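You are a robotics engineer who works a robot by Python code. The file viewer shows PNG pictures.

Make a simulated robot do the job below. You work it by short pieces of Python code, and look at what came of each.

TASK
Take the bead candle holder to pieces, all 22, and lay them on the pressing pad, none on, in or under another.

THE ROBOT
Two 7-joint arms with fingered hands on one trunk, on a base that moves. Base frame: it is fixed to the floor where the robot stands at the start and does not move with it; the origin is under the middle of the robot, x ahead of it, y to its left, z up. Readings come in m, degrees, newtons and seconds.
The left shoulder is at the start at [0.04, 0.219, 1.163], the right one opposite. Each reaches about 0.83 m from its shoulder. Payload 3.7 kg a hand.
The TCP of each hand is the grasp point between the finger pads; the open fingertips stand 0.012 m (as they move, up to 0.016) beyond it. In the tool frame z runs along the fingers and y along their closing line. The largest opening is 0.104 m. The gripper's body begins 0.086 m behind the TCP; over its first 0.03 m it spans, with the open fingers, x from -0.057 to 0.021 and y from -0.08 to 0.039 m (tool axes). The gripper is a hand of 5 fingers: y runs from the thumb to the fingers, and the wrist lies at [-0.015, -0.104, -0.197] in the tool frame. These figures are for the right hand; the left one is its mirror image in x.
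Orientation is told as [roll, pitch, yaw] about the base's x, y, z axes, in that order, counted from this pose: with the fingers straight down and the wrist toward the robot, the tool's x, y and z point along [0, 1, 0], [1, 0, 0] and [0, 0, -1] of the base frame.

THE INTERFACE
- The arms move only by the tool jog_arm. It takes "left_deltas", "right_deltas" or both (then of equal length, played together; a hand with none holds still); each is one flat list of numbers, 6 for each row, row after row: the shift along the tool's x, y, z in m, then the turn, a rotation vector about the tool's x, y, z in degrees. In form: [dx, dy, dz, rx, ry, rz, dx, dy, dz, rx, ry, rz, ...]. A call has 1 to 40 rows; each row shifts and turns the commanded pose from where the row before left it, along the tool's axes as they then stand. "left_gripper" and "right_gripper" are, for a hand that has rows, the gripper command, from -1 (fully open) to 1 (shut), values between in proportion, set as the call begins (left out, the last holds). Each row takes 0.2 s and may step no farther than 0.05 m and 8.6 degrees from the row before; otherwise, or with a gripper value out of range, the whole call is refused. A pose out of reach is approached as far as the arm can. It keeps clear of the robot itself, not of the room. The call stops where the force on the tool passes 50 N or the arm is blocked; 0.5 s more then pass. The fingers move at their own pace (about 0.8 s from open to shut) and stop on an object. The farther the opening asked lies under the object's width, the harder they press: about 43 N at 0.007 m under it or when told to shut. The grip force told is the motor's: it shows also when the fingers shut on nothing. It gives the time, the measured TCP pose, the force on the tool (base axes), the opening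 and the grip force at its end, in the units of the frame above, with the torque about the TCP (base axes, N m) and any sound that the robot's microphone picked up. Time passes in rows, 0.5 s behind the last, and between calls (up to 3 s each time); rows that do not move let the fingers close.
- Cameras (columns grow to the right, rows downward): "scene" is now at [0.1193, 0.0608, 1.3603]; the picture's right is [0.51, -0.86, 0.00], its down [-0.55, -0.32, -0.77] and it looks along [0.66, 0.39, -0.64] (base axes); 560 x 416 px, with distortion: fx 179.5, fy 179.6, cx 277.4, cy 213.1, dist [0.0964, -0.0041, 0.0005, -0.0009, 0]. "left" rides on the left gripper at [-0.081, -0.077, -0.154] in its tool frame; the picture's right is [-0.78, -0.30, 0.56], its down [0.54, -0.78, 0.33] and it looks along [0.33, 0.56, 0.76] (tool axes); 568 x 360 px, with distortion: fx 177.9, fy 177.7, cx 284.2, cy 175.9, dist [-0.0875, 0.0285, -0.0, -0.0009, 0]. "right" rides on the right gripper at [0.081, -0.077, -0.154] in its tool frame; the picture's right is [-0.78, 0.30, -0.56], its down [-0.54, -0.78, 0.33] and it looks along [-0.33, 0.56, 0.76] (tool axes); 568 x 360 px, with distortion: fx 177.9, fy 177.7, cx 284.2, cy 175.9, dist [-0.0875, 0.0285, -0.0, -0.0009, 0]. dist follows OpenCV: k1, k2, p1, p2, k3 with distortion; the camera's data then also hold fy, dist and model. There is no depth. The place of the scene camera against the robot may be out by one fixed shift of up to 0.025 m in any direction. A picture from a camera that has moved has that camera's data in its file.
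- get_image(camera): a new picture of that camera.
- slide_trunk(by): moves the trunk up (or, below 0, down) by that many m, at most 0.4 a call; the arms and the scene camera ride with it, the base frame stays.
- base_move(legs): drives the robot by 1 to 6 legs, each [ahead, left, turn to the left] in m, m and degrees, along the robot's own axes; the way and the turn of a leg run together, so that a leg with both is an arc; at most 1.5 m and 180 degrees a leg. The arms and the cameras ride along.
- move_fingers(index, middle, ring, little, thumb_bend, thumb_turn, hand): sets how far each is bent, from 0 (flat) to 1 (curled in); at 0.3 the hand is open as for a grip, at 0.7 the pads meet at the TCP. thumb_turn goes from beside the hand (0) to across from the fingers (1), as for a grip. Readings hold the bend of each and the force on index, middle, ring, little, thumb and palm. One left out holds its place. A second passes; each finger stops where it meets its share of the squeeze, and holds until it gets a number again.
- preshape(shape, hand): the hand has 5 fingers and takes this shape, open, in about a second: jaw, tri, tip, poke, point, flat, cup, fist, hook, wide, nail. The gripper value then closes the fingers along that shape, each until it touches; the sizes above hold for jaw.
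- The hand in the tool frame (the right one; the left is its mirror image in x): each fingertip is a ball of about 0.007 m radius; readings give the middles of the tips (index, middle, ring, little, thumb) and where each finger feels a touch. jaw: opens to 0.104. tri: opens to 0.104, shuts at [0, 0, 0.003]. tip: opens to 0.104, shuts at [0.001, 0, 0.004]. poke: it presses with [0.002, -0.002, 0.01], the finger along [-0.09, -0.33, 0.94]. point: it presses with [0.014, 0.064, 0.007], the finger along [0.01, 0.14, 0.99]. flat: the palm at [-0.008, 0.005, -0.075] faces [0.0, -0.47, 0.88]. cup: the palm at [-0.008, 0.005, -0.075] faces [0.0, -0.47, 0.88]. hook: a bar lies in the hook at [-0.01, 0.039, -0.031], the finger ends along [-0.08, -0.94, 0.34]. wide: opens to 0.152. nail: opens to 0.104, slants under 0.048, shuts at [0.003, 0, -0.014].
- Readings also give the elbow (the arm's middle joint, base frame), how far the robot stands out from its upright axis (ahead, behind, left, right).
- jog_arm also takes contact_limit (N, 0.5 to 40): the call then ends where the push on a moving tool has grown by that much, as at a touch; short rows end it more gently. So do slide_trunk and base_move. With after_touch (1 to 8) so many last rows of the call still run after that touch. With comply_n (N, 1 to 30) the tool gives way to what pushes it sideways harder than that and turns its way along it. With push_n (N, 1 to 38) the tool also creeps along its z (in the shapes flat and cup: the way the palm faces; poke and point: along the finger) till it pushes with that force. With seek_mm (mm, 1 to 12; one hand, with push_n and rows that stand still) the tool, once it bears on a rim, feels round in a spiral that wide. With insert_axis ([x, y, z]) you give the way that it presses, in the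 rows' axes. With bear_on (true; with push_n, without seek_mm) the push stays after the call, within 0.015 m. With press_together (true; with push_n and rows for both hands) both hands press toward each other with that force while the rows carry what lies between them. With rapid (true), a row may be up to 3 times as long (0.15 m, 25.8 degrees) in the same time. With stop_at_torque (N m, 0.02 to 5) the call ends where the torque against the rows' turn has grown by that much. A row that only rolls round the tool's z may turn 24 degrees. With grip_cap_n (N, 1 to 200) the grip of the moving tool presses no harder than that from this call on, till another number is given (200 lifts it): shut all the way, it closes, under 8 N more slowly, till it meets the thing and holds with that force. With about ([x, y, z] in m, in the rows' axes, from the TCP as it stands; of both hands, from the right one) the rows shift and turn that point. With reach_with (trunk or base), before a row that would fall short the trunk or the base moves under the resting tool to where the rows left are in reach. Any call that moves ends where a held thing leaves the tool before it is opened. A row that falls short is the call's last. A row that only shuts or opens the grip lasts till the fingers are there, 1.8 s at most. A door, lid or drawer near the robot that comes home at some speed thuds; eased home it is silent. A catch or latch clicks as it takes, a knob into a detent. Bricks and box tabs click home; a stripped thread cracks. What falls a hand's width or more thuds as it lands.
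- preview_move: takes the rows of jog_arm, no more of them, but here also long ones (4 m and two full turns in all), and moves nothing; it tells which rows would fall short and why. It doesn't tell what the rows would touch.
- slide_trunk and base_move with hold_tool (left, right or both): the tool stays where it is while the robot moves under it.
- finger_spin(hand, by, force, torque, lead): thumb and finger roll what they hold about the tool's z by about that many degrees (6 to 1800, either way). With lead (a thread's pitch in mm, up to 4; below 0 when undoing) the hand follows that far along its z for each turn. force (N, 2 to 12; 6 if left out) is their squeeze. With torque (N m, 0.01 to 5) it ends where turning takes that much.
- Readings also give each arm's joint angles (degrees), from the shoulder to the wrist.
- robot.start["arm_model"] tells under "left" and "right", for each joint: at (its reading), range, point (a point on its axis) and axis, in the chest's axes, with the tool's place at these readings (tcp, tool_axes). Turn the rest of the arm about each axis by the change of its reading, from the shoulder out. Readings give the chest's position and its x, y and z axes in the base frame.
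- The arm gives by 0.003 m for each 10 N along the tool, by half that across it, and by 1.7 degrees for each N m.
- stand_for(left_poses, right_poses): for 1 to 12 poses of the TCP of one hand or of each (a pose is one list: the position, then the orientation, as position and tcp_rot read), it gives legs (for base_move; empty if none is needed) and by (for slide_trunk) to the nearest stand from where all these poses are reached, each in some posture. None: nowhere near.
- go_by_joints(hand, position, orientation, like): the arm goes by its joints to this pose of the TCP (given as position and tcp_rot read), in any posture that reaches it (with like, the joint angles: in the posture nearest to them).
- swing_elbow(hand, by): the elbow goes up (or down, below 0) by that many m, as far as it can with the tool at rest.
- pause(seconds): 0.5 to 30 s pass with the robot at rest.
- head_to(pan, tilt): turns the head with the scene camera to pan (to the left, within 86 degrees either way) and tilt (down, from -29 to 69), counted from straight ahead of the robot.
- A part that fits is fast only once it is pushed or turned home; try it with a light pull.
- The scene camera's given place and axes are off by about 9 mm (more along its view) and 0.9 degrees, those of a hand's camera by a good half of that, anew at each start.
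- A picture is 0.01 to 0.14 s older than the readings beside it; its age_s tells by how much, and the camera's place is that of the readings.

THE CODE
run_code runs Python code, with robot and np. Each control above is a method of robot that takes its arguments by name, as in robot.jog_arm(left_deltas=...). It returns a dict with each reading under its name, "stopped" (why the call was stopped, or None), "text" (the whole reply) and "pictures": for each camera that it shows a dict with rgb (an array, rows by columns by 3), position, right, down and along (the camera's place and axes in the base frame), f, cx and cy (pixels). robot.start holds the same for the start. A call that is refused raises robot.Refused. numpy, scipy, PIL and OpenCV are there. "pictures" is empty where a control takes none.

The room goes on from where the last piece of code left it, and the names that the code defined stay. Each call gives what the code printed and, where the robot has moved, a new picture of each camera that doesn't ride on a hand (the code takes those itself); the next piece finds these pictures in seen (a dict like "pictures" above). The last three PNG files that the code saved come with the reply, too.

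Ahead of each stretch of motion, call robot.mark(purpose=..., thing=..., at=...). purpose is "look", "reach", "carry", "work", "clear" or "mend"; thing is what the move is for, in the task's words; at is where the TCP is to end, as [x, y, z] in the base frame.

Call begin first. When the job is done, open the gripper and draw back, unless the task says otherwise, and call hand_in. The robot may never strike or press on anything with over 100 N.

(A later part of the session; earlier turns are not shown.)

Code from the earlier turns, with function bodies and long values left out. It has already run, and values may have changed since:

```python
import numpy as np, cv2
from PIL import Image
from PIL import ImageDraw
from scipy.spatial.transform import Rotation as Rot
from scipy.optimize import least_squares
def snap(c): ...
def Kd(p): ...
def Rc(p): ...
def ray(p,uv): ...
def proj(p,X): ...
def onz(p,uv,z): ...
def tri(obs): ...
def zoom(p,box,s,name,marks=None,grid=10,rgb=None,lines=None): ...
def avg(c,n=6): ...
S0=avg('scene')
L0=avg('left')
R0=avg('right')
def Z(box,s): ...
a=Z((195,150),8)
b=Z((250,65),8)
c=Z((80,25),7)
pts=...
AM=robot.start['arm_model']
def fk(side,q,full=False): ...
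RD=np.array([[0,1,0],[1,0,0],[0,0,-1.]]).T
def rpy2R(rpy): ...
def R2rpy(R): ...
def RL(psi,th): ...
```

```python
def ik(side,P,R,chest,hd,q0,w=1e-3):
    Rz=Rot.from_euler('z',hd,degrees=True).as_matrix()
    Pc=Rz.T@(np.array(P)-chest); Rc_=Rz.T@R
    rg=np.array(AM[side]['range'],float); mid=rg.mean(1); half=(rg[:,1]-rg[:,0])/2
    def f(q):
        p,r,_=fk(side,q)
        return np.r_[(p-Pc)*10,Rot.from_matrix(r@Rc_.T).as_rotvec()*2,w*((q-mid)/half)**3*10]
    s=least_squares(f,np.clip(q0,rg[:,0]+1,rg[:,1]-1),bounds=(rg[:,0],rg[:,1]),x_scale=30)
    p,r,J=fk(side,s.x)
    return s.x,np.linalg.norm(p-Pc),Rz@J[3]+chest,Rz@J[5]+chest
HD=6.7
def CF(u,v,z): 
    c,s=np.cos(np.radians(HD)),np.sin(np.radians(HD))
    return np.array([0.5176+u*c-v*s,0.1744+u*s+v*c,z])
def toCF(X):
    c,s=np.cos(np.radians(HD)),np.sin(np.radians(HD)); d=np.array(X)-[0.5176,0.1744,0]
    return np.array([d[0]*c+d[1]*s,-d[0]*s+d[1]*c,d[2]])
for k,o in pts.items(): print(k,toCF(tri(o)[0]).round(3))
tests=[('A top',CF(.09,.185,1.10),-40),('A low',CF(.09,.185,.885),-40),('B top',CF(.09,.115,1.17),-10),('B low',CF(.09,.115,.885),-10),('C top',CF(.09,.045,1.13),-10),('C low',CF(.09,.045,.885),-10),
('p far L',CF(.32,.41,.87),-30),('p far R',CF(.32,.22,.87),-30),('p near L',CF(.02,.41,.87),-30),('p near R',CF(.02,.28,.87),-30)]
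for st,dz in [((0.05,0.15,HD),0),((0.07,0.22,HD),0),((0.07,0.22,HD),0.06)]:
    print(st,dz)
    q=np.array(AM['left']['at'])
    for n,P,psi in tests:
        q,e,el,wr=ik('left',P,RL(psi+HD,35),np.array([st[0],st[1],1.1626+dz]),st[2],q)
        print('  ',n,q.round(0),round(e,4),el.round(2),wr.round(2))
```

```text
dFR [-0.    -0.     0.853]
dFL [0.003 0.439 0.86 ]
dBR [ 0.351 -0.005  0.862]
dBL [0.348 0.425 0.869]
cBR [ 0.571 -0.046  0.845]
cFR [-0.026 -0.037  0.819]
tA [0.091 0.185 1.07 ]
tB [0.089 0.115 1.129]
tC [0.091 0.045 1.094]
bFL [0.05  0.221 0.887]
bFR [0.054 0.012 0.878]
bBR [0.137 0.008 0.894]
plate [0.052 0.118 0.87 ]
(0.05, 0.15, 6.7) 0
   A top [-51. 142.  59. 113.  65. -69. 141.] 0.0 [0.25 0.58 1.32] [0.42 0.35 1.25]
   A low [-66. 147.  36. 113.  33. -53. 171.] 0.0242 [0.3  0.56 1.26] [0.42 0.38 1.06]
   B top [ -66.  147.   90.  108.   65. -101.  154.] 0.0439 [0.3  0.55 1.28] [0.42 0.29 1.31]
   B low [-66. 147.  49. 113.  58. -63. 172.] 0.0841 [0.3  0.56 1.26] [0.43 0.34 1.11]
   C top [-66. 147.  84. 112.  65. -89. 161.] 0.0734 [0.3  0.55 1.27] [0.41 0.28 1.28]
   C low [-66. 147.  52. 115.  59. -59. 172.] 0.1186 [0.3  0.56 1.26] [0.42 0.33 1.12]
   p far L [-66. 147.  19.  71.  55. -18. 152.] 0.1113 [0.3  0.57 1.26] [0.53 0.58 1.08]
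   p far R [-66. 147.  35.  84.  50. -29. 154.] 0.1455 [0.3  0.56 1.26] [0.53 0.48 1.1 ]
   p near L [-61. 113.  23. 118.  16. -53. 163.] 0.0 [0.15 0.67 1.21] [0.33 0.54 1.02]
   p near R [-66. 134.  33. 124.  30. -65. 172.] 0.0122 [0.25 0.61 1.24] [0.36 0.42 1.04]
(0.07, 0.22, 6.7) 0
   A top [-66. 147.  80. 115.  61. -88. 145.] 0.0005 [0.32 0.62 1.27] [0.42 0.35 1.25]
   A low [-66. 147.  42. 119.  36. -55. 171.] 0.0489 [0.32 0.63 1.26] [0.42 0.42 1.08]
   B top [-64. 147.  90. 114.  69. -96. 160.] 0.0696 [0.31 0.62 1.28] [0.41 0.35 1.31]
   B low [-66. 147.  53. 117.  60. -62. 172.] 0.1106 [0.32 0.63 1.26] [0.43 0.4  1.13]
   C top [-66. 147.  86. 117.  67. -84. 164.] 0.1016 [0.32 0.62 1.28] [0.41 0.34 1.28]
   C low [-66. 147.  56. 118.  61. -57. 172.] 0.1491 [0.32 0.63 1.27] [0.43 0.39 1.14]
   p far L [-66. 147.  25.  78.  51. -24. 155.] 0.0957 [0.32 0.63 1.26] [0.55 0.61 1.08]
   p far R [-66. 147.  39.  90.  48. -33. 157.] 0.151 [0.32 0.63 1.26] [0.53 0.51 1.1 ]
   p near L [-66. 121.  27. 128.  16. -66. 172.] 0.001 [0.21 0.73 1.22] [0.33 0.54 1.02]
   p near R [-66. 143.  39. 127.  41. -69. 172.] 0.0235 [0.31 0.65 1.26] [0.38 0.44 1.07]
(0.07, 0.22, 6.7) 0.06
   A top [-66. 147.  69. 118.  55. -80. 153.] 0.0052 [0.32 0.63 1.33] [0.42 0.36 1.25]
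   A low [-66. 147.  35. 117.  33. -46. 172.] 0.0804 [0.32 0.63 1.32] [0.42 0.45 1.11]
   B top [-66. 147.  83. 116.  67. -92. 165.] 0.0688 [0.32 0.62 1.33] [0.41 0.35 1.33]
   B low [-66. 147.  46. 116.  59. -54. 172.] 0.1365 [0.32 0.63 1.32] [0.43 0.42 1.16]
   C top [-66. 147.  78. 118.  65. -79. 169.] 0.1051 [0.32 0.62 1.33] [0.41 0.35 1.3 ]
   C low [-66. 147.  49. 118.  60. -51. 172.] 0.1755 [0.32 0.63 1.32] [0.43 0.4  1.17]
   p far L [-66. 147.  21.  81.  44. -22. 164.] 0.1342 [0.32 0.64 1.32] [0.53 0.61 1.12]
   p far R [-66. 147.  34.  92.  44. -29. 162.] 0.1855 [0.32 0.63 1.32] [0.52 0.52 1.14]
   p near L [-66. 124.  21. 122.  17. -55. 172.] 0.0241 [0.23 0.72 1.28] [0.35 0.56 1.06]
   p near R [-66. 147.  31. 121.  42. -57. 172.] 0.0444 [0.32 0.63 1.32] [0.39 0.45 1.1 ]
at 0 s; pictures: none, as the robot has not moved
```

```python
rng=np.random.default_rng(0)
rg=np.array(AM['left']['range'],float)
sols=[]
for i in range(25):
    q,e,el,wr=ik('left',CF(.09,.185,1.0),RL(-30+HD,35),np.array([0.06,0.2,1.1626]),HD,rng.uniform(rg[:,0],rg[:,1]),w=1e-2)
    if e<0.003: sols.append((tuple(q.round(0)),tuple(el.round(2))))
for s in sorted(set(sols)): print(np.array(s[0]),np.array(s[1]))
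```

```text
[  33.  -13.  -18.  114.  146.  106. -108.] [0.26 0.37 0.91]
[  87.   32.  -89.  113.   40. -101.  149.] [0.33 0.6  1.15]
[ 110.   27. -115.  113. -127.   86.  -17.] [0.33 0.58 1.25]
at 0 s; pictures: none, as the robot has not moved
```

```python
def ik2(side,P,R,chest,hd,q0,elz,wz=0.5):
    Rz=Rot.from_euler('z',hd,degrees=True).as_matrix()
    Pc=Rz.T@(np.array(P)-chest); Rc_=Rz.T@R
    rg=np.array(AM[side]['range'],float)
    def f(q):
        p,r,J=fk(side,q)
        return np.r_[(p-Pc)*20,Rot.from_matrix(r@Rc_.T).as_rotvec()*4,wz*(J[3][2]-elz)]
    s=least_squares(f,np.clip(q0,rg[:,0]+1,rg[:,1]-1),bounds=(rg[:,0],rg[:,1]),x_scale=30)
    p,r,J=fk(side,s.x)
    return s.x,np.linalg.norm(p-Pc),Rz@J[3]+chest,Rz@J[5]+chest
for st in [(0.05,0.15),(0.07,0.10)]:
  for q0 in ([60,30,-60,110,20,-90,120],[60,30,-60,110,-150,90,-60]):
    print(st,q0)
    q=np.array(q0,float)
    for n,P,psi in tests:
        q,e,el,wr=ik2('left',P,RL(psi+HD,35),np.array([st[0],st[1],1.1626]),HD,q,-0.08)
        print('  ',n,q.round(0),round(e,4),el.round(2),wr.round(2))
```

```text
(0.05, 0.15) [60, 30, -60, 110, 20, -90, 120]
   A top [  70.   33.  -46.  113.   32. -109.  108.] 0.0 [0.31 0.56 1.08] [0.42 0.35 1.25]
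   A low [ 71.  43. -90. 110.  22. -79. 140.] 0.0 [0.27 0.6  1.08] [0.42 0.35 1.04]
   B top [ 113.   15.  -90.   90.   65. -115.  154.] 0.0001 [0.34 0.47 1.29] [0.46 0.2  1.32]
   B low [  75.   16.  -95.   93.   33. -108.  167.] 0.0 [0.35 0.47 1.08] [0.46 0.2  1.04]
   C top [ 109.    4.  -91.   82.   63. -115.  159.] 0.0001 [0.36 0.41 1.26] [0.47 0.13 1.28]
   C low [  76.    3.  -95.   82.   34. -108.  168.] 0.0 [0.37 0.4  1.08] [0.47 0.13 1.04]
   p far L [ 75.  16. -67.   8.  49. -30.  76.] 0.0057 [0.36 0.47 1.09] [0.62 0.57 1.02]
   p far R [ 75.   5. -79.  22.  34. -46. 110.] 0.0 [0.37 0.42 1.08] [0.65 0.38 1.02]
   p near L [ 25.  75. -46. 118.  19. -62. 129.] 0.0 [0.08 0.68 1.08] [0.33 0.54 1.02]
   p near R [ 63.  59. -89. 125.  16. -83. 147.] 0.0 [0.19 0.65 1.08] [0.35 0.41 1.02]
(0.05, 0.15) [60, 30, -60, 110, -150, 90, -60]
   A top [  70.   33.  -46.  113. -147.  109.  -72.] 0.0 [0.31 0.56 1.08] [0.42 0.35 1.25]
   A low [  71.   43.  -90.  110. -158.   79.  -40.] 0.0 [0.27 0.6  1.08] [0.42 0.35 1.04]
   B top [ 113.   15.  -90.   90. -115.  115.  -26.] 0.0001 [0.34 0.47 1.29] [0.46 0.2  1.32]
   B low [  75.   16.  -95.   93. -147.  107.  -13.] 0.0 [0.35 0.47 1.08] [0.46 0.2  1.04]
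   C top [ 109.    4.  -91.   82. -117.  115.  -21.] 0.0001 [0.36 0.41 1.26] [0.47 0.13 1.28]
   C low [  76.    3.  -95.   82. -146.  108.  -12.] 0.0 [0.37 0.4  1.08] [0.47 0.13 1.04]
   p far L [  77.   16.  -95.    7. -105.   29. -102.] 0.0056 [0.35 0.47 1.09] [0.62 0.57 1.02]
   p far R [  75.    5.  -79.   22. -146.   46.  -70.] 0.0 [0.37 0.42 1.08] [0.65 0.38 1.02]
   p near L [  25.   75.  -46.  118. -161.   62.  -51.] 0.0 [0.08 0.68 1.08] [0.33 0.54 1.02]
   p near R [  63.   59.  -89.  125. -164.   83.  -33.] 0.0 [0.19 0.65 1.08] [0.35 0.41 1.02]
(0.07, 0.1) [60, 30, -60, 110, 20, -90, 120]
   A top [  67.   42.  -42.  117.   38. -106.  106.] 0.0 [0.29 0.55 1.08] [0.42 0.35 1.25]
   A low [ 67.  52. -86. 115.  21. -74. 136.] 0.0 [0.25 0.58 1.08] [0.42 0.35 1.04]
   B top [ 114.   25.  -90.   99.   66. -115.  154.] 0.0001 [0.34 0.47 1.28] [0.46 0.2  1.32]
   B low [  74.   25.  -94.  102.   31. -107.  166.] 0.0 [0.35 0.47 1.08] [0.46 0.2  1.04]
   C top [ 110.   13.  -92.   94.   65. -115.  162.] 0.0001 [0.37 0.41 1.27] [0.47 0.13 1.28]
   C low [  75.   13.  -95.   93.   34. -110.  169.] 0.0 [0.38 0.41 1.08] [0.47 0.13 1.04]
   p far L [ 74.  21. -62.   8.  53. -29.  67.] 0.0059 [0.36 0.45 1.09] [0.62 0.57 1.02]
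   p far R [ 74.  18. -84.  38.  36. -48. 113.] 0.0 [0.37 0.43 1.08] [0.65 0.38 1.02]
   p near L [ -5.  76. -13. 116.  23. -54. 120.] 0.0 [0.06 0.63 1.08] [0.33 0.54 1.02]
   p near R [ 50.  69. -75. 126.  15. -76. 141.] 0.0 [0.15 0.62 1.08] [0.35 0.41 1.02]
(0.07, 0.1) [60, 30, -60, 110, -150, 90, -60]
   A top [  67.   42.  -42.  117. -142.  106.  -74.] 0.0 [0.29 0.55 1.08] [0.42 0.35 1.25]
   A low [  67.   52.  -86.  115. -159.   74.  -44.] 0.0 [0.25 0.58 1.08] [0.42 0.35 1.04]
   B top [ 114.   25.  -90.   99. -114.  115.  -26.] 0.0001 [0.34 0.47 1.28] [0.46 0.2  1.32]
   B low [  74.   25.  -94.  102. -149.  107.  -14.] 0.0 [0.35 0.47 1.08] [0.46 0.2  1.04]
   C top [ 110.   13.  -92.   94. -115.  115.  -18.] 0.0001 [0.37 0.41 1.27] [0.47 0.13 1.28]
   C low [  75.   13.  -95.   93. -146.  110.  -11.] 0.0 [0.38 0.41 1.08] [0.47 0.13 1.04]
   p far L [  76.   21.  -90.    7. -101.   27. -112.] 0.0059 [0.36 0.45 1.09] [0.62 0.57 1.02]
   p far R [  74.   18.  -84.   38. -144.   48.  -67.] 0.0 [0.37 0.43 1.08] [0.65 0.38 1.02]
   p near L [  -5.   76.  -13.  116. -157.   54.  -60.] 0.0 [0.06 0.63 1.08] [0.33 0.54 1.02]
   p near R [  64.   70.  -92.  126. -164.   75.  -34.] 0.0001 [0.17 0.62 1.11] [0.35 0.41 1.02]
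at 0 s; pictures: none, as the robot has not moved
```

```python
for o in [[(L0,(436,237)),(R0,(141.5,280))],[(L0,(448,223)),(R0,(163,279))],[(L0,(490,214.5)),(R0,(188.5,295.5))]]:
    print(tri([(p,np.array(u,float)) for p,u in o]))
def RR(psi,th):
    ps,t=np.radians([psi,th])
    z=np.array([np.sin(t)*np.cos(ps),np.sin(t)*np.sin(ps),-np.cos(t)]); x=np.array([np.cos(t)*np.cos(ps),np.cos(t)*np.sin(ps),np.sin(t)])
    return np.c_[x,np.cross(z,x),z]
def evalst(side,st,dz,tests,q0,elz=-0.05,th=40):
    q=np.array(q0,float); print(side,st,dz)
    for n,P,psi in tests:
        R=(RL if side=='left' else RR)(psi+HD,th)
        q,e,el,wr=ik2(side,P,R,np.array([st[0],st[1],1.1626+dz]),st[2],q,elz)
        print('  ',n,q.round(0),round(e,4),el.round(2),wr.round(2))
tl=[('A top',CF(.09,.185,1.10),-45),('A low',CF(.09,.185,.885),-45),('B top',CF(.09,.115,1.16),-45),('B mid',CF(.09,.115,1.09),-28),('B low',CF(.09,.115,.885),-28),('C mid',CF(.09,.045,1.09),-28),('C low',CF(.09,.045,.885),-28),
('p far L',CF(.325,.41,.87),-30),('p far R',CF(.325,.22,.87),-45),('p near L',CF(.025,.41,.87),-40),('p near R',CF(.025,.285,.87),-40)]
evalst('left',(0.12,0.13,15),0.04,tl,[60,30,-60,110,20,-90,120])
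evalst('left',(0.10,0.17,HD),0.04,tl,[60,30,-60,110,20,-90,120])
tr=[('C top',CF(.09,.045,1.12),45),('C low',CF(.09,.045,.885),45),('B top',CF(.09,.115,1.16),45),('B mid',CF(.09,.115,1.09),28),('B low',CF(.09,.115,.885),28),('A mid',CF(.09,.185,1.06),28),('A low',CF(.09,.185,.885),28),
('p far L',CF(.325,.41,.87),28),('p far R',CF(.325,.22,.87),0),('p near L',CF(.025,.41,.87),28),('p near R',CF(.025,.285,.87),5)]
evalst('right',(0.06,0.68,0),0.0,tr,[80,20,-70,100,-40,80,-130])
```

```text
(array([0.19230933, 0.1297826 , 0.21979684]), [array([0.5, 0.1]), array([-0.1, -0.4])])
(array([0.22840855, 0.04258019, 0.2314448 ]), [array([0.8, 0.2]), array([-0.2, -0.6])])
(array([ 0.19447603, -0.12205494,  0.22448256]), [array([0.8, 0.1]), array([-0.1, -0.4])])
left (0.12, 0.13, 15) 0.04
   A top [ 75.  45. -65. 126.  40. -89. 121.] 0.0 [0.27 0.61 1.15] [0.41 0.37 1.24]
   A low [  80.   42. -114.  116.   10.  -65.  157.] 0.0 [0.28 0.6  1.15] [0.41 0.37 1.03]
   B top [  78.   26.  -56.  121.   39. -107.  119.] 0.0 [0.35 0.54 1.15] [0.42 0.3  1.3 ]
   B mid [  79.   23.  -73.  120.   32. -114.  143.] 0.0 [0.36 0.53 1.15] [0.43 0.25 1.23]
   B low [  79.   20. -113.  110.   21.  -91.  172.] 0.0 [0.36 0.52 1.14] [0.43 0.25 1.03]
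   C mid [  86.   11.  -81.  112.   37. -115.  152.] 0.0 [0.4  0.47 1.18] [0.44 0.18 1.23]
   C low [  76.    9. -110.  103.   24.  -96.  172.] 0.0 [0.39 0.46 1.12] [0.44 0.18 1.03]
   p far L [  82.   16. -147.   28.   94.  -12.  111.] 0.0 [0.38 0.5  1.15] [0.62 0.58 1.01]
   p far R [  83.   12. -125.   45.   49.  -22.  132.] 0.0 [0.39 0.48 1.15] [0.64 0.43 1.01]
   p near L [ 48.  79. -82. 114.   5. -36. 140.] 0.0 [0.08 0.66 1.15] [0.32 0.57 1.01]
   p near R [  75.   62. -116.  125.   -1.  -61.  157.] 0.0 [0.18 0.65 1.15] [0.34 0.45 1.01]
left (0.1, 0.17, 6.7) 0.04
   A top [ 75.  47. -64. 129.  39. -96. 127.] 0.0 [0.31 0.63 1.15] [0.41 0.37 1.24]
   A low [  80.   44. -115.  118.   11.  -73.  161.] 0.0 [0.32 0.62 1.15] [0.41 0.37 1.03]
   B top [  78.   27.  -55.  122.   37. -113.  123.] 0.0 [0.38 0.55 1.15] [0.42 0.3  1.3 ]
   B mid [  87.   25.  -81.  119.   39. -115.  154.] 0.0 [0.39 0.54 1.19] [0.43 0.25 1.23]
   B low [  74.   23. -107.  109.   21.  -98.  172.] 0.0 [0.39 0.53 1.12] [0.43 0.25 1.03]
   C mid [  91.   12.  -86.  110.   43. -115.  160.] 0.0001 [0.42 0.48 1.21] [0.44 0.18 1.23]
   C low [  73.   11. -105.  100.   23. -101.  172.] 0.0 [0.41 0.46 1.1 ] [0.44 0.18 1.03]
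   p far L [  81.   32. -121.   46.   46.  -26.  136.] 0.0 [0.37 0.58 1.15] [0.62 0.58 1.01]
   p far R [  82.   21. -119.   53.   39.  -30.  140.] 0.0 [0.4  0.52 1.15] [0.64 0.43 1.01]
   p near L [ 10.  83. -47. 121.  -0. -44. 145.] 0.0 [0.1  0.7  1.15] [0.32 0.57 1.01]
   p near R [  74.   64. -118.  129.   -2.  -70.  163.] 0.0 [0.23 0.68 1.15] [0.34 0.45 1.01]
right (0.06, 0.68, 0) 0.0
   C top [  48.   74.  -18.   95. -108.   69. -117.] 0.0 [0.18 0.16 1.11] [0.43 0.19 1.26]
   C low [  41.   80.  -58.   92. -118.   23. -102.] 0.0 [0.16 0.15 1.11] [0.43 0.19 1.03]
   B top [  59.   68.  -22.  104. -114.   82. -106.] 0.0 [0.22 0.17 1.11] [0.43 0.26 1.3 ]
   B mid [  54.   72.  -33.  115. -130.   79.  -78.] 0.0 [0.2  0.16 1.11] [0.42 0.31 1.23]
   B low [  57.   76.  -78.  111. -159.   50.  -47.] 0.0 [0.18 0.16 1.11] [0.42 0.31 1.03]
   A mid [  62.   68.  -50.  123. -137.   83.  -64.] 0.0 [0.22 0.17 1.11] [0.41 0.38 1.2 ]
   A low [  68.   69.  -92.  118. -163.   62.  -37.] 0.0 [0.22 0.17 1.11] [0.41 0.38 1.03]
   p far L [  82.    6. -109.   51. -141.   54.  -36.] 0.0 [0.41 0.44 1.11] [0.62 0.63 1.01]
   p far R [  82.   11. -113.   39. -133.   61.  -30.] 0.0 [0.41 0.41 1.11] [0.67 0.52 1.01]
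   p near L [  82.   29. -117.  129. -160.  101.   -1.] 0.0 [0.38 0.32 1.11] [0.32 0.59 1.01]
   p near R [  80.   42. -114.  128. -155.  106.    5.] 0.0 [0.34 0.26 1.11] [0.35 0.53 1.01]
at 0 s; pictures: none, as the robot has not moved
```

```python
for st in [(0.14,0.10,15),(0.14,0.08,6.7)]:
    evalst('left',st,0.05,tl,[90,30,-90,110,-130,90,-30],elz=0.06)
for uv in [a(108,378),a(250,325),a(400,235),a(440,190)]: print(toCF(onz(S0,uv,0.85)).round(3))
print(toCF(onz(R0,np.array([96,24.]),0.855)),toCF(onz(R0,np.array([60,34.]),0.855)),toCF(onz(R0,np.array([2,36.]),0.855)))
```

```text
left (0.14, 0.1, 15) 0.05
   A top [ 109.   55. -105.  130. -134.   69.  -43.] 0.0 [0.24 0.61 1.27] [0.41 0.37 1.24]
   A low [  87.   45. -122.  117. -164.   61.  -24.] 0.0058 [0.29 0.59 1.19] [0.43 0.37 1.04]
   B top [ 103.   42.  -86.  126. -126.   87.  -44.] 0.0 [0.31 0.57 1.27] [0.42 0.3  1.3 ]
   B mid [ 103.   31.  -99.  126. -133.   98.  -18.] 0.0 [0.35 0.53 1.27] [0.43 0.25 1.23]
   B low [ 104.    4. -147.  114. -146.   74.   25.] 0.0 [0.42 0.41 1.27] [0.43 0.25 1.03]
   C mid [ 101.   17.  -97.  120. -130.  103.  -13.] 0.0 [0.4  0.47 1.27] [0.44 0.18 1.23]
   C low [ 104.   -9. -144.  108. -135.   74.   27.] 0.0 [0.43 0.34 1.27] [0.44 0.18 1.03]
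   p far L [  82.   20. -147.   30.  -87.    9.  -70.] 0.0002 [0.38 0.49 1.16] [0.62 0.58 1.01]
   p far R [  89.   11. -147.   50. -142.   15.  -17.] 0.0001 [0.41 0.45 1.19] [0.64 0.43 1.01]
   p near L [  -6.   74.  -23.  111. -164.   31.  -63.] 0.0002 [0.05 0.62 1.12] [0.32 0.57 1.01]
   p near R [  -9.    6.   12.  124. -164.   64. -132.] 0.002 [0.08 0.35 0.9 ] [0.33 0.46 1.01]
left (0.14, 0.08, 6.7) 0.05
   A top [ 122.   70. -119.  135. -133.   68.  -45.] 0.0 [0.23 0.6  1.27] [0.41 0.37 1.24]
   A low [   8.   50.  -25.  121. -164.   63.  -77.] 0.0069 [0.17 0.54 1.01] [0.42 0.39 1.04]
   B top [ 108.   56.  -89.  133. -124.   87.  -44.] 0.0 [0.31 0.57 1.27] [0.42 0.3  1.3 ]
   B mid [ 105.   45. -102.  134. -133.   99.  -17.] 0.0 [0.36 0.53 1.27] [0.43 0.25 1.23]
   B low [ 101.   20. -147.  121. -152.   81.   23.] 0.0 [0.44 0.43 1.26] [0.43 0.25 1.03]
   C mid [ 102.   30.  -99.  128. -129.  106.  -11.] 0.0 [0.41 0.47 1.27] [0.44 0.18 1.23]
   C low [ 104.    3. -147.  116. -139.   79.   31.] 0.0 [0.46 0.34 1.27] [0.44 0.18 1.03]
   p far L [  86.   35. -147.   43. -130.    9.  -29.] 0.0001 [0.4  0.5  1.18] [0.62 0.58 1.01]
   p far R [  93.   26. -147.   61. -158.   18.   -5.] 0.0 [0.43 0.46 1.21] [0.64 0.43 1.01]
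   p near L [ 113.  101. -147.  111. -164.   22.  -55.] 0.0077 [0.08 0.61 1.18] [0.33 0.58 1.03]
   p near R [ -23.   30.   12.  126. -164.   55. -104.] 0.0005 [0.05 0.45 0.95] [0.34 0.45 1.01]
[0.133 0.545 0.85 ]
[0.218 0.503 0.85 ]
[0.361 0.478 0.85 ]
[0.432 0.487 0.85 ]
[0.40193454 0.48092534 0.855     ] [0.28977699 0.4878705  0.855     ] [0.19329481 0.51003248 0.855     ]
at 0 s; pictures: none, as the robot has not moved
```

```python
ST=dict(robot.start)
def pose(side='right',r=None):
    r=r or ST
    return np.array(r[side+'_position'],float), rpy2R(r[side+'_tcp_rot'])
def deltas(P0,R0,wps):
    out=[]
    for P,R in wps:
        out+=list(R0.T@(P-P0))+list(np.degrees(Rot.from_matrix(R0.T@R).as_rotvec()))
        P0,R0=P,R
    return [float(x) for x in out]
def prev(off,seq,th=38):
    P0,R0=pose()
    wps=[(P-np.array(off),RR(psi+HD,th)) for P,psi in seq]
    r=robot.preview_move(right_deltas=deltas(P0,R0,wps))
    return r
seq=[(CF(.09,.045,1.15),45),(CF(.09,.045,.885),45),(CF(.09,.045,1.12),45),(CF(.325,.41,1.1),28),(CF(.325,.41,.87),28),(CF(.3,.41,1.1),28),(CF(.09,.185,1.1),28),(CF(.09,.185,.885),28),(CF(.09,.185,1.06),28),(CF(.025,.41,1.0),35),(CF(.025,.41,.87),35),(CF(.025,.285,.87),5),(CF(.025,.285,1.1),5),(CF(.09,.115,1.1),28),(CF(.09,.115,.885),28)]
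r=prev((0.06,0.68,0),seq); print(r['text']); print(r.keys())
```

```text
every row is in reach
right fingertips at the last pose, as now bent (base frame): [[0.571, -0.426, 0.888], [0.561, -0.435, 0.876], [0.548, -0.444, 0.869], [0.527, -0.455, 0.875], [0.5, -0.333, 0.885]]
dict_keys(['stopped', 'text', 'every row is in reach', 'right fingertips at the last pose, as now bent (base frame)', 'pictures'])
at 0 s; pictures: scene
```

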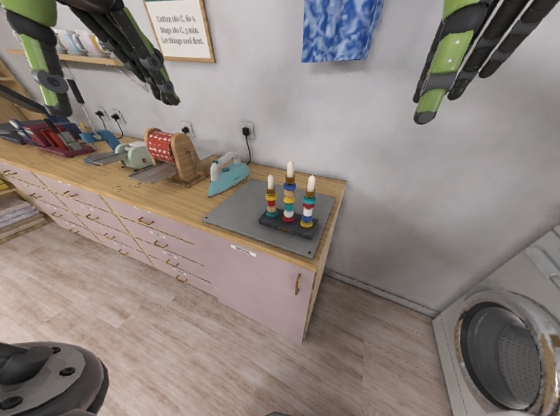

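```python
def seg(A,B,n=20): return np.linspace(A,B,n)
poly=[(0.33,0.0,0),(0.33,0.95,0),(-0.3,0.95,0),(-0.3,0.3,0)]
def vis(p,X):
    c=(X-p['position'])@Rc(p).T
    return X[(c[:,2]>0.05)&(np.hypot(c[:,0],c[:,1])/np.maximum(c[:,2],1e-6)<2.0)]
for p,n in((S0,'a.png'),(L0,'b.png')):
    Ls=[proj(p,vis(p,seg(poly[i],poly[i+1]))) for i in range(3) if len(vis(p,seg(poly[i],poly[i+1])))>1]
    zoom(p,(0,0,p['rgb'].shape[1],p['rgb'].shape[0]),2,n,grid=50,lines=Ls)
```

```text
at 0 s; pictures: a.png, b.png
```

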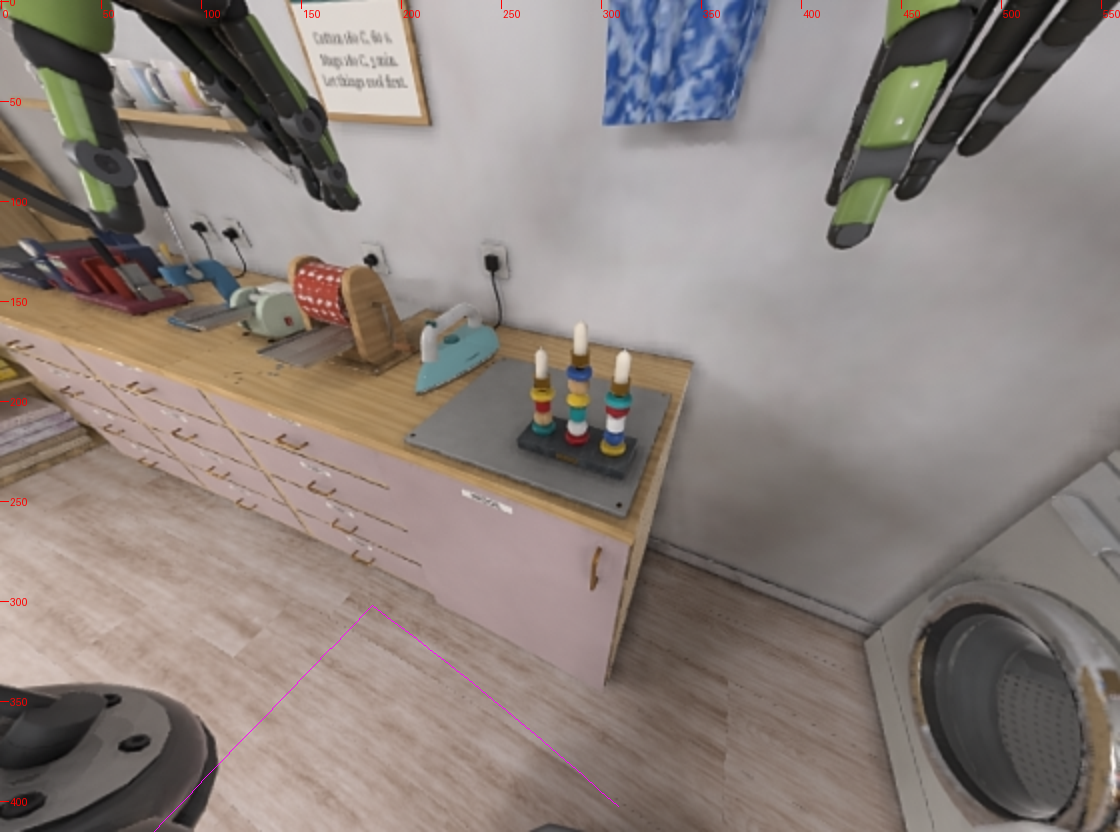

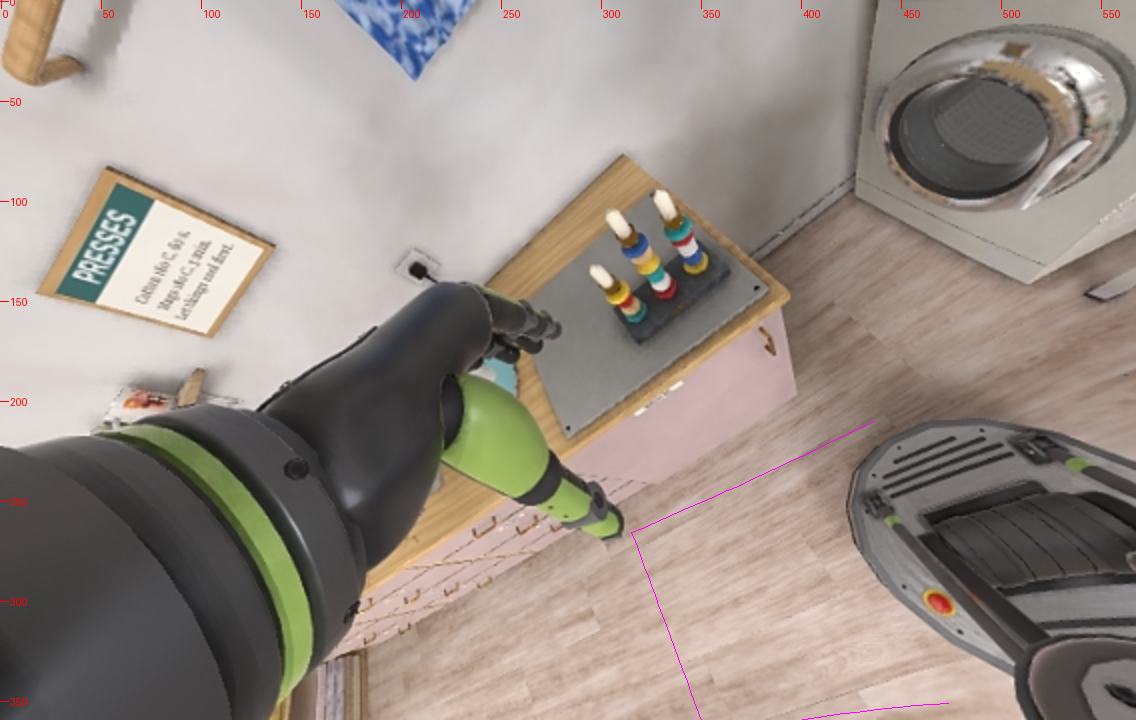

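```python
def upd(r):
    global ST
    for k,v in r.items():
        if k not in('pictures','text'): ST[k]=v
    return r
def show(r,keys=('stopped','clock','right_position','right_tcp_rot','right_force','right_torque','right_width','right_gripper_force','right_finger forces','right_joint angles','right_elbow')):
    print(' | '.join(f"{k.replace('right_','')}={r.get(k)}" for k in keys))
robot.mark(purpose='reach',thing='bead candle holder',at=[0.48,0.70,1.30])
r=upd(robot.base_move(legs=[[0.06,0.65,0]])); print(r['text'])
r=upd(robot.head_to(pan=-18,tilt=38))
r=upd(robot.preshape(shape='tip',hand='right')); print(r['text'])
S1=avg('scene'); R1=avg('right'); L1=avg('left')
zoom(S1,(0,0,560,416),2,'a.png',grid=50); zoom(R1,(0,0,568,360),2,'b.png',grid=50); zoom(L1,(0,0,568,360),2,'c.png',grid=50)
```

```text
clock: 4.7
left_position: [0.3257, 1.0183, 1.3023]
left_tcp_rot: [-0.2, 0.1, 0.3]
left_force: [-0.4, 0.2, -0.5]
left_torque: [-0.01, 0.01, -0.02]
left_width: 0.1036
left_gripper_force: 0.1
left_shape: jaw
left_bend: [0.3, 0.3, 0.3, 0.3, 0.3, 0.97]
left_finger forces: [0.0, 0.0, 0.0, 0.0, 0.0, 0.0]
left_fingertips: [[-0.0064, 0.0578, 0.0035], [0.0107, 0.0591, 0.0049], [0.0275, 0.0592, 0.0002], [0.0427, 0.0566, -0.0186], [-0.0011, -0.0585, 0.0023]]
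left_joint angles: [34.3, 122.3, 16.8, 107.3, 124.8, -91.8, 23.6]
left_elbow: [0.0168, 1.1306, 1.3176]
right_position: [0.4819, 0.7017, 1.3026]
right_tcp_rot: [-0.2, 0.1, 0.2]
right_force: [0.4, 0.1, 0.0]
right_torque: [-0.01, 0.0, -0.02]
right_width: 0.1037
right_gripper_force: 0.0
right_shape: jaw
right_bend: [0.3, 0.3, 0.3, 0.3, 0.3, 0.97]
right_finger forces: [0.1, 0.0, 0.0, 0.1, 0.0, 0.0]
right_fingertips: [[0.0071, 0.0581, 0.0026], [-0.0103, 0.0594, 0.0044], [-0.0283, 0.0592, -0.0003], [-0.0432, 0.0566, -0.0188], [-0.0005, -0.0593, 0.0016]]
right_joint angles: [132.9, 5.3, -78.8, 75.8, -87.0, 102.9, -108.6]
right_elbow: [0.3288, 0.4163, 1.3826]
trunk travel left (down, up): [-0.4, 0.071]
robot x, y, heading: [0.0607, 0.6436, -0.1]
stands out: [0.499, 0.344, 0.564, 0.293]
chest position: [0.0599, 0.6501, 1.1617]
chest axes: [[1.0, 0.0033, -0.0005], [-0.0033, 1.0, -0.0026], [0.0005, 0.0026, 1.0]]
head pan, tilt: [30.5, 39.5]
clock: 7.2
left_position: [0.3272, 1.0182, 1.3011]
left_tcp_rot: [-0.2, 0.1, 0.2]
left_force: [0.4, -0.4, 0.0]
left_torque: [0.01, -0.02, 0.01]
left_width: 0.1036
left_gripper_force: 0.1
left_shape: jaw
left_bend: [0.3, 0.3, 0.3, 0.3, 0.3, 0.97]
left_finger forces: [0.0, 0.1, 0.0, 0.1, 0.0, 0.0]
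left_fingertips: [[-0.0064, 0.0578, 0.0035], [0.0107, 0.0591, 0.0049], [0.0275, 0.0592, 0.0002], [0.0427, 0.0566, -0.0186], [-0.0011, -0.0585, 0.0023]]
left_joint angles: [34.3, 122.4, 16.9, 107.3, 124.8, -91.8, 23.7]
left_elbow: [0.0168, 1.1306, 1.3176]
right_position: [0.4827, 0.701, 1.3023]
right_tcp_rot: [-0.1, 0.1, 0.2]
right_force: [0.2, 0.1, 1.5]
right_torque: [-0.03, 0.03, 0.0]
right_width: 0.0975
right_gripper_force: 0.1
right_shape: tip
right_bend: [0.31, 0.9, 0.93, 0.93, 0.3, 0.97]
right_finger forces: [0.0, 0.1, 0.1, 0.0, 0.1, 0.0]
right_fingertips: [[-0.0001, 0.0581, 0.0027], [-0.0089, -0.0038, -0.0417], [-0.0249, -0.007, -0.0516], [-0.0359, -0.0083, -0.0578], [-0.0005, -0.0593, 0.0016]]
right_joint angles: [132.9, 5.4, -78.8, 75.8, -87.0, 102.9, -108.6]
right_elbow: [0.3288, 0.4163, 1.3826]
trunk travel left (down, up): [-0.4, 0.071]
robot x, y, heading: [0.0607, 0.6436, -0.1]
stands out: [0.49, 0.344, 0.563, 0.294]
chest position: [0.0591, 0.6499, 1.1628]
chest axes: [[1.0, 0.0032, -0.0005], [-0.0032, 1.0, -0.0019], [0.0005, 0.0019, 1.0]]
head pan, tilt: [-18.1, 38.0]
at 14 s; pictures: scene, a.png, b.png, c.png
```

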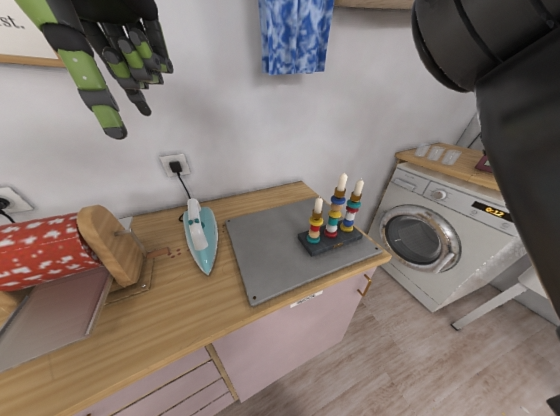

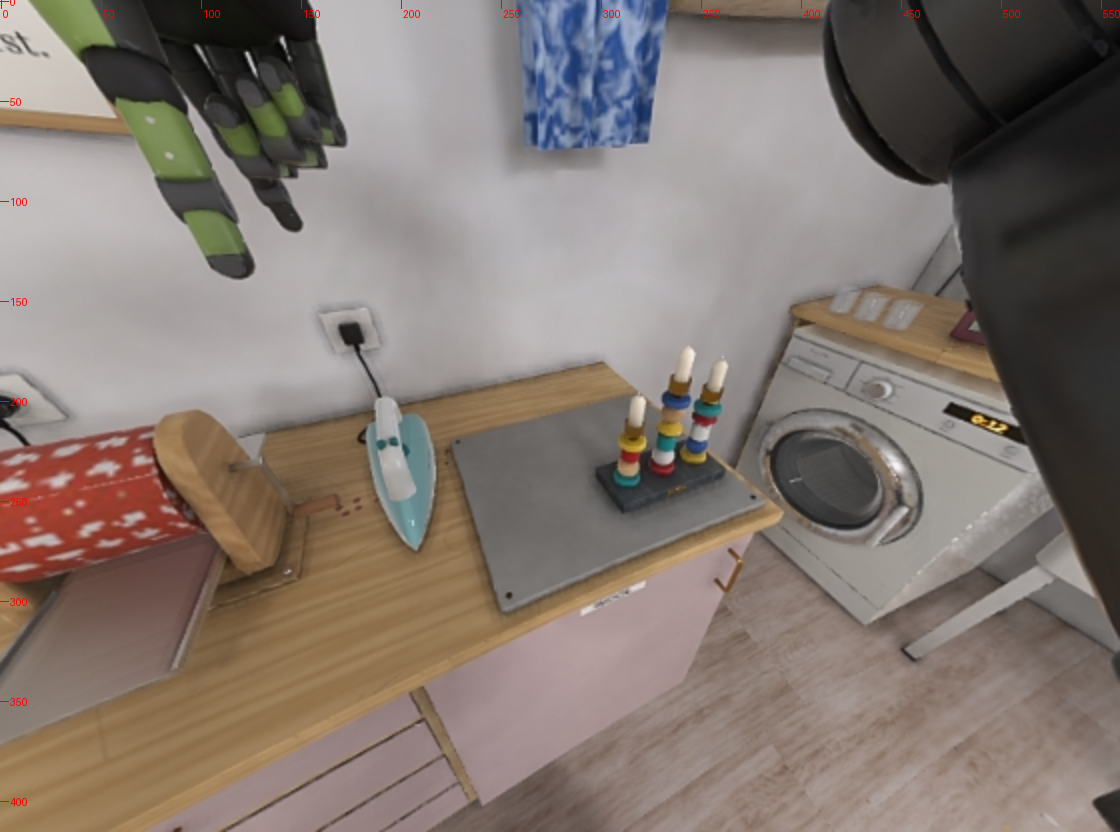

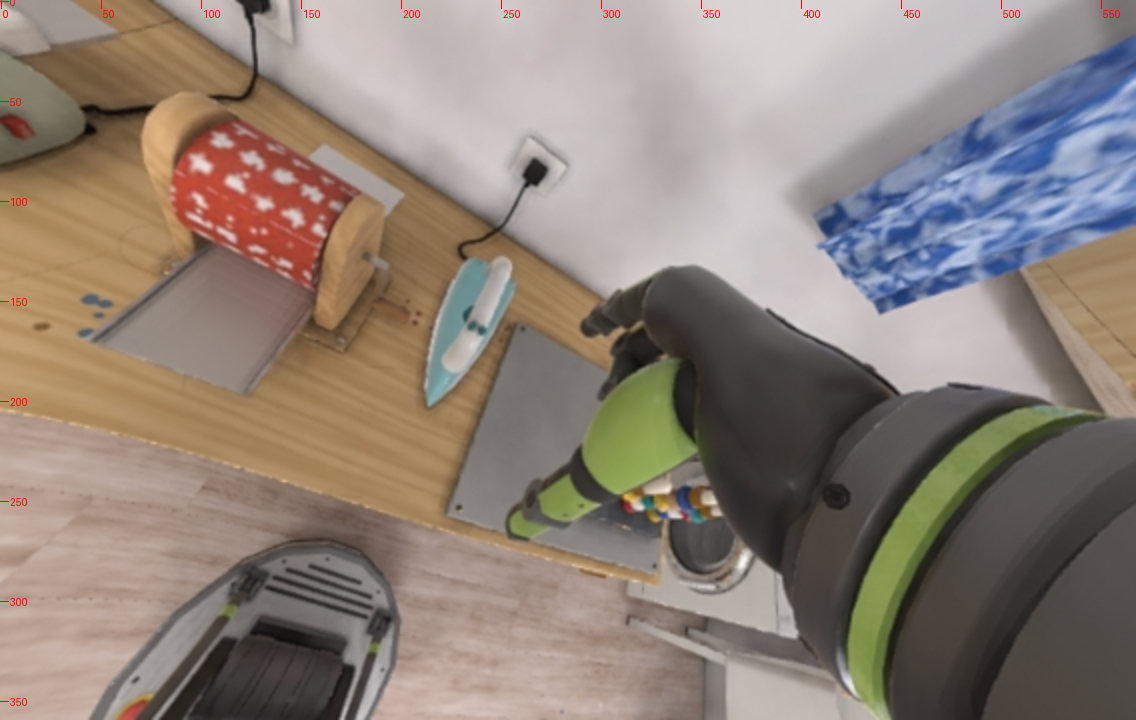

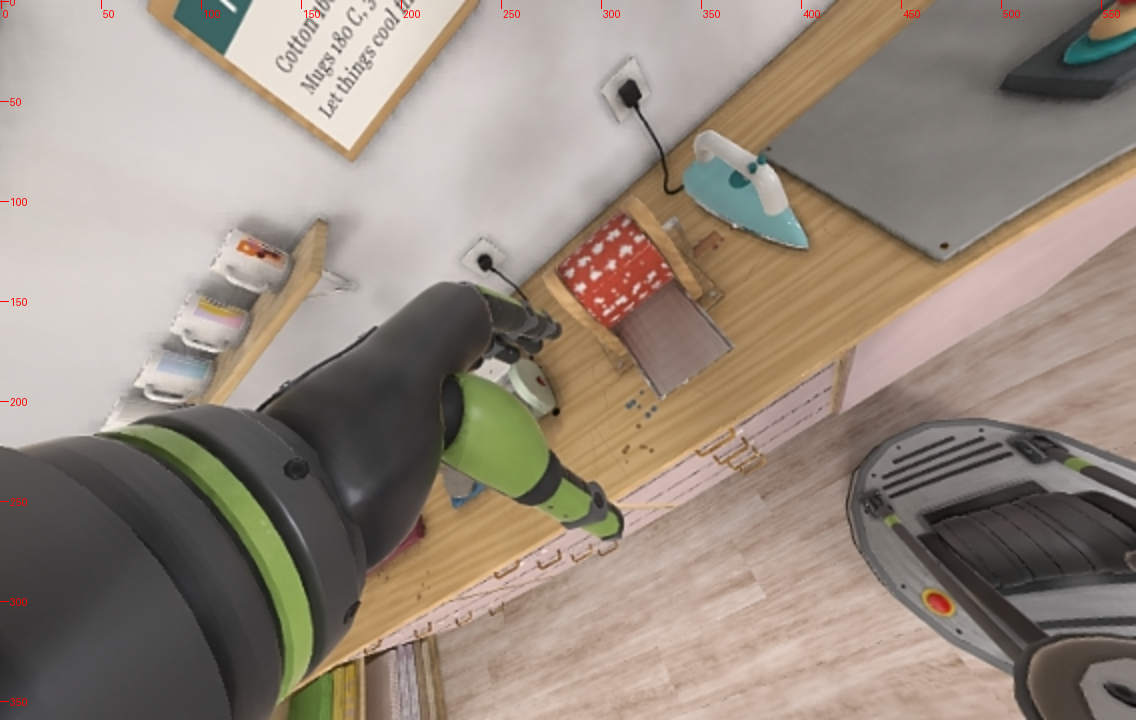

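```python
P,R=pose()
tips=np.array(ST['right_fingertips'])@R.T+P
ln=[proj(S1,seg(P+R@np.array([x,-0.06,z]),P+R@np.array([x,0.06,z]),5)) for x,z in((-0.011,-0.012),(-0.011,-0.022))]
zoom(S1,(50,0,210,145),8,'a.png',marks=proj(S1,tips),lines=ln)
ln=[proj(R1,seg(P+R@np.array([x,-0.06,z]),P+R@np.array([x,0.06,z]),5)) for x,z in((-0.011,-0.012),(-0.011,-0.022))]
zoom(R1,(220,120,390,300),7,'b.png',marks=proj(R1,tips),lines=ln)
zoom(S1,(215,160,400,315),7,'c.png')
print({k:v for k,v in S1.items() if k!='rgb'})
```

```text
{'position': array([0.1903, 0.6144, 1.3637]), 'right': array([-0.3073, -0.9516,  0.002 ]), 'down': array([-0.5859,  0.1876, -0.7883]), 'along': array([ 0.7498, -0.2434, -0.6152]), 'f': 179.5, 'cx': 277.4, 'cy': 213.1, 'fy': 179.6, 'dist': array([ 0.0964, -0.0041,  0.0005, -0.0009,  0.    ]), 'model': 'radial', 'age_s': 0.053}
at 14 s; pictures: a.png, b.png, c.png
```

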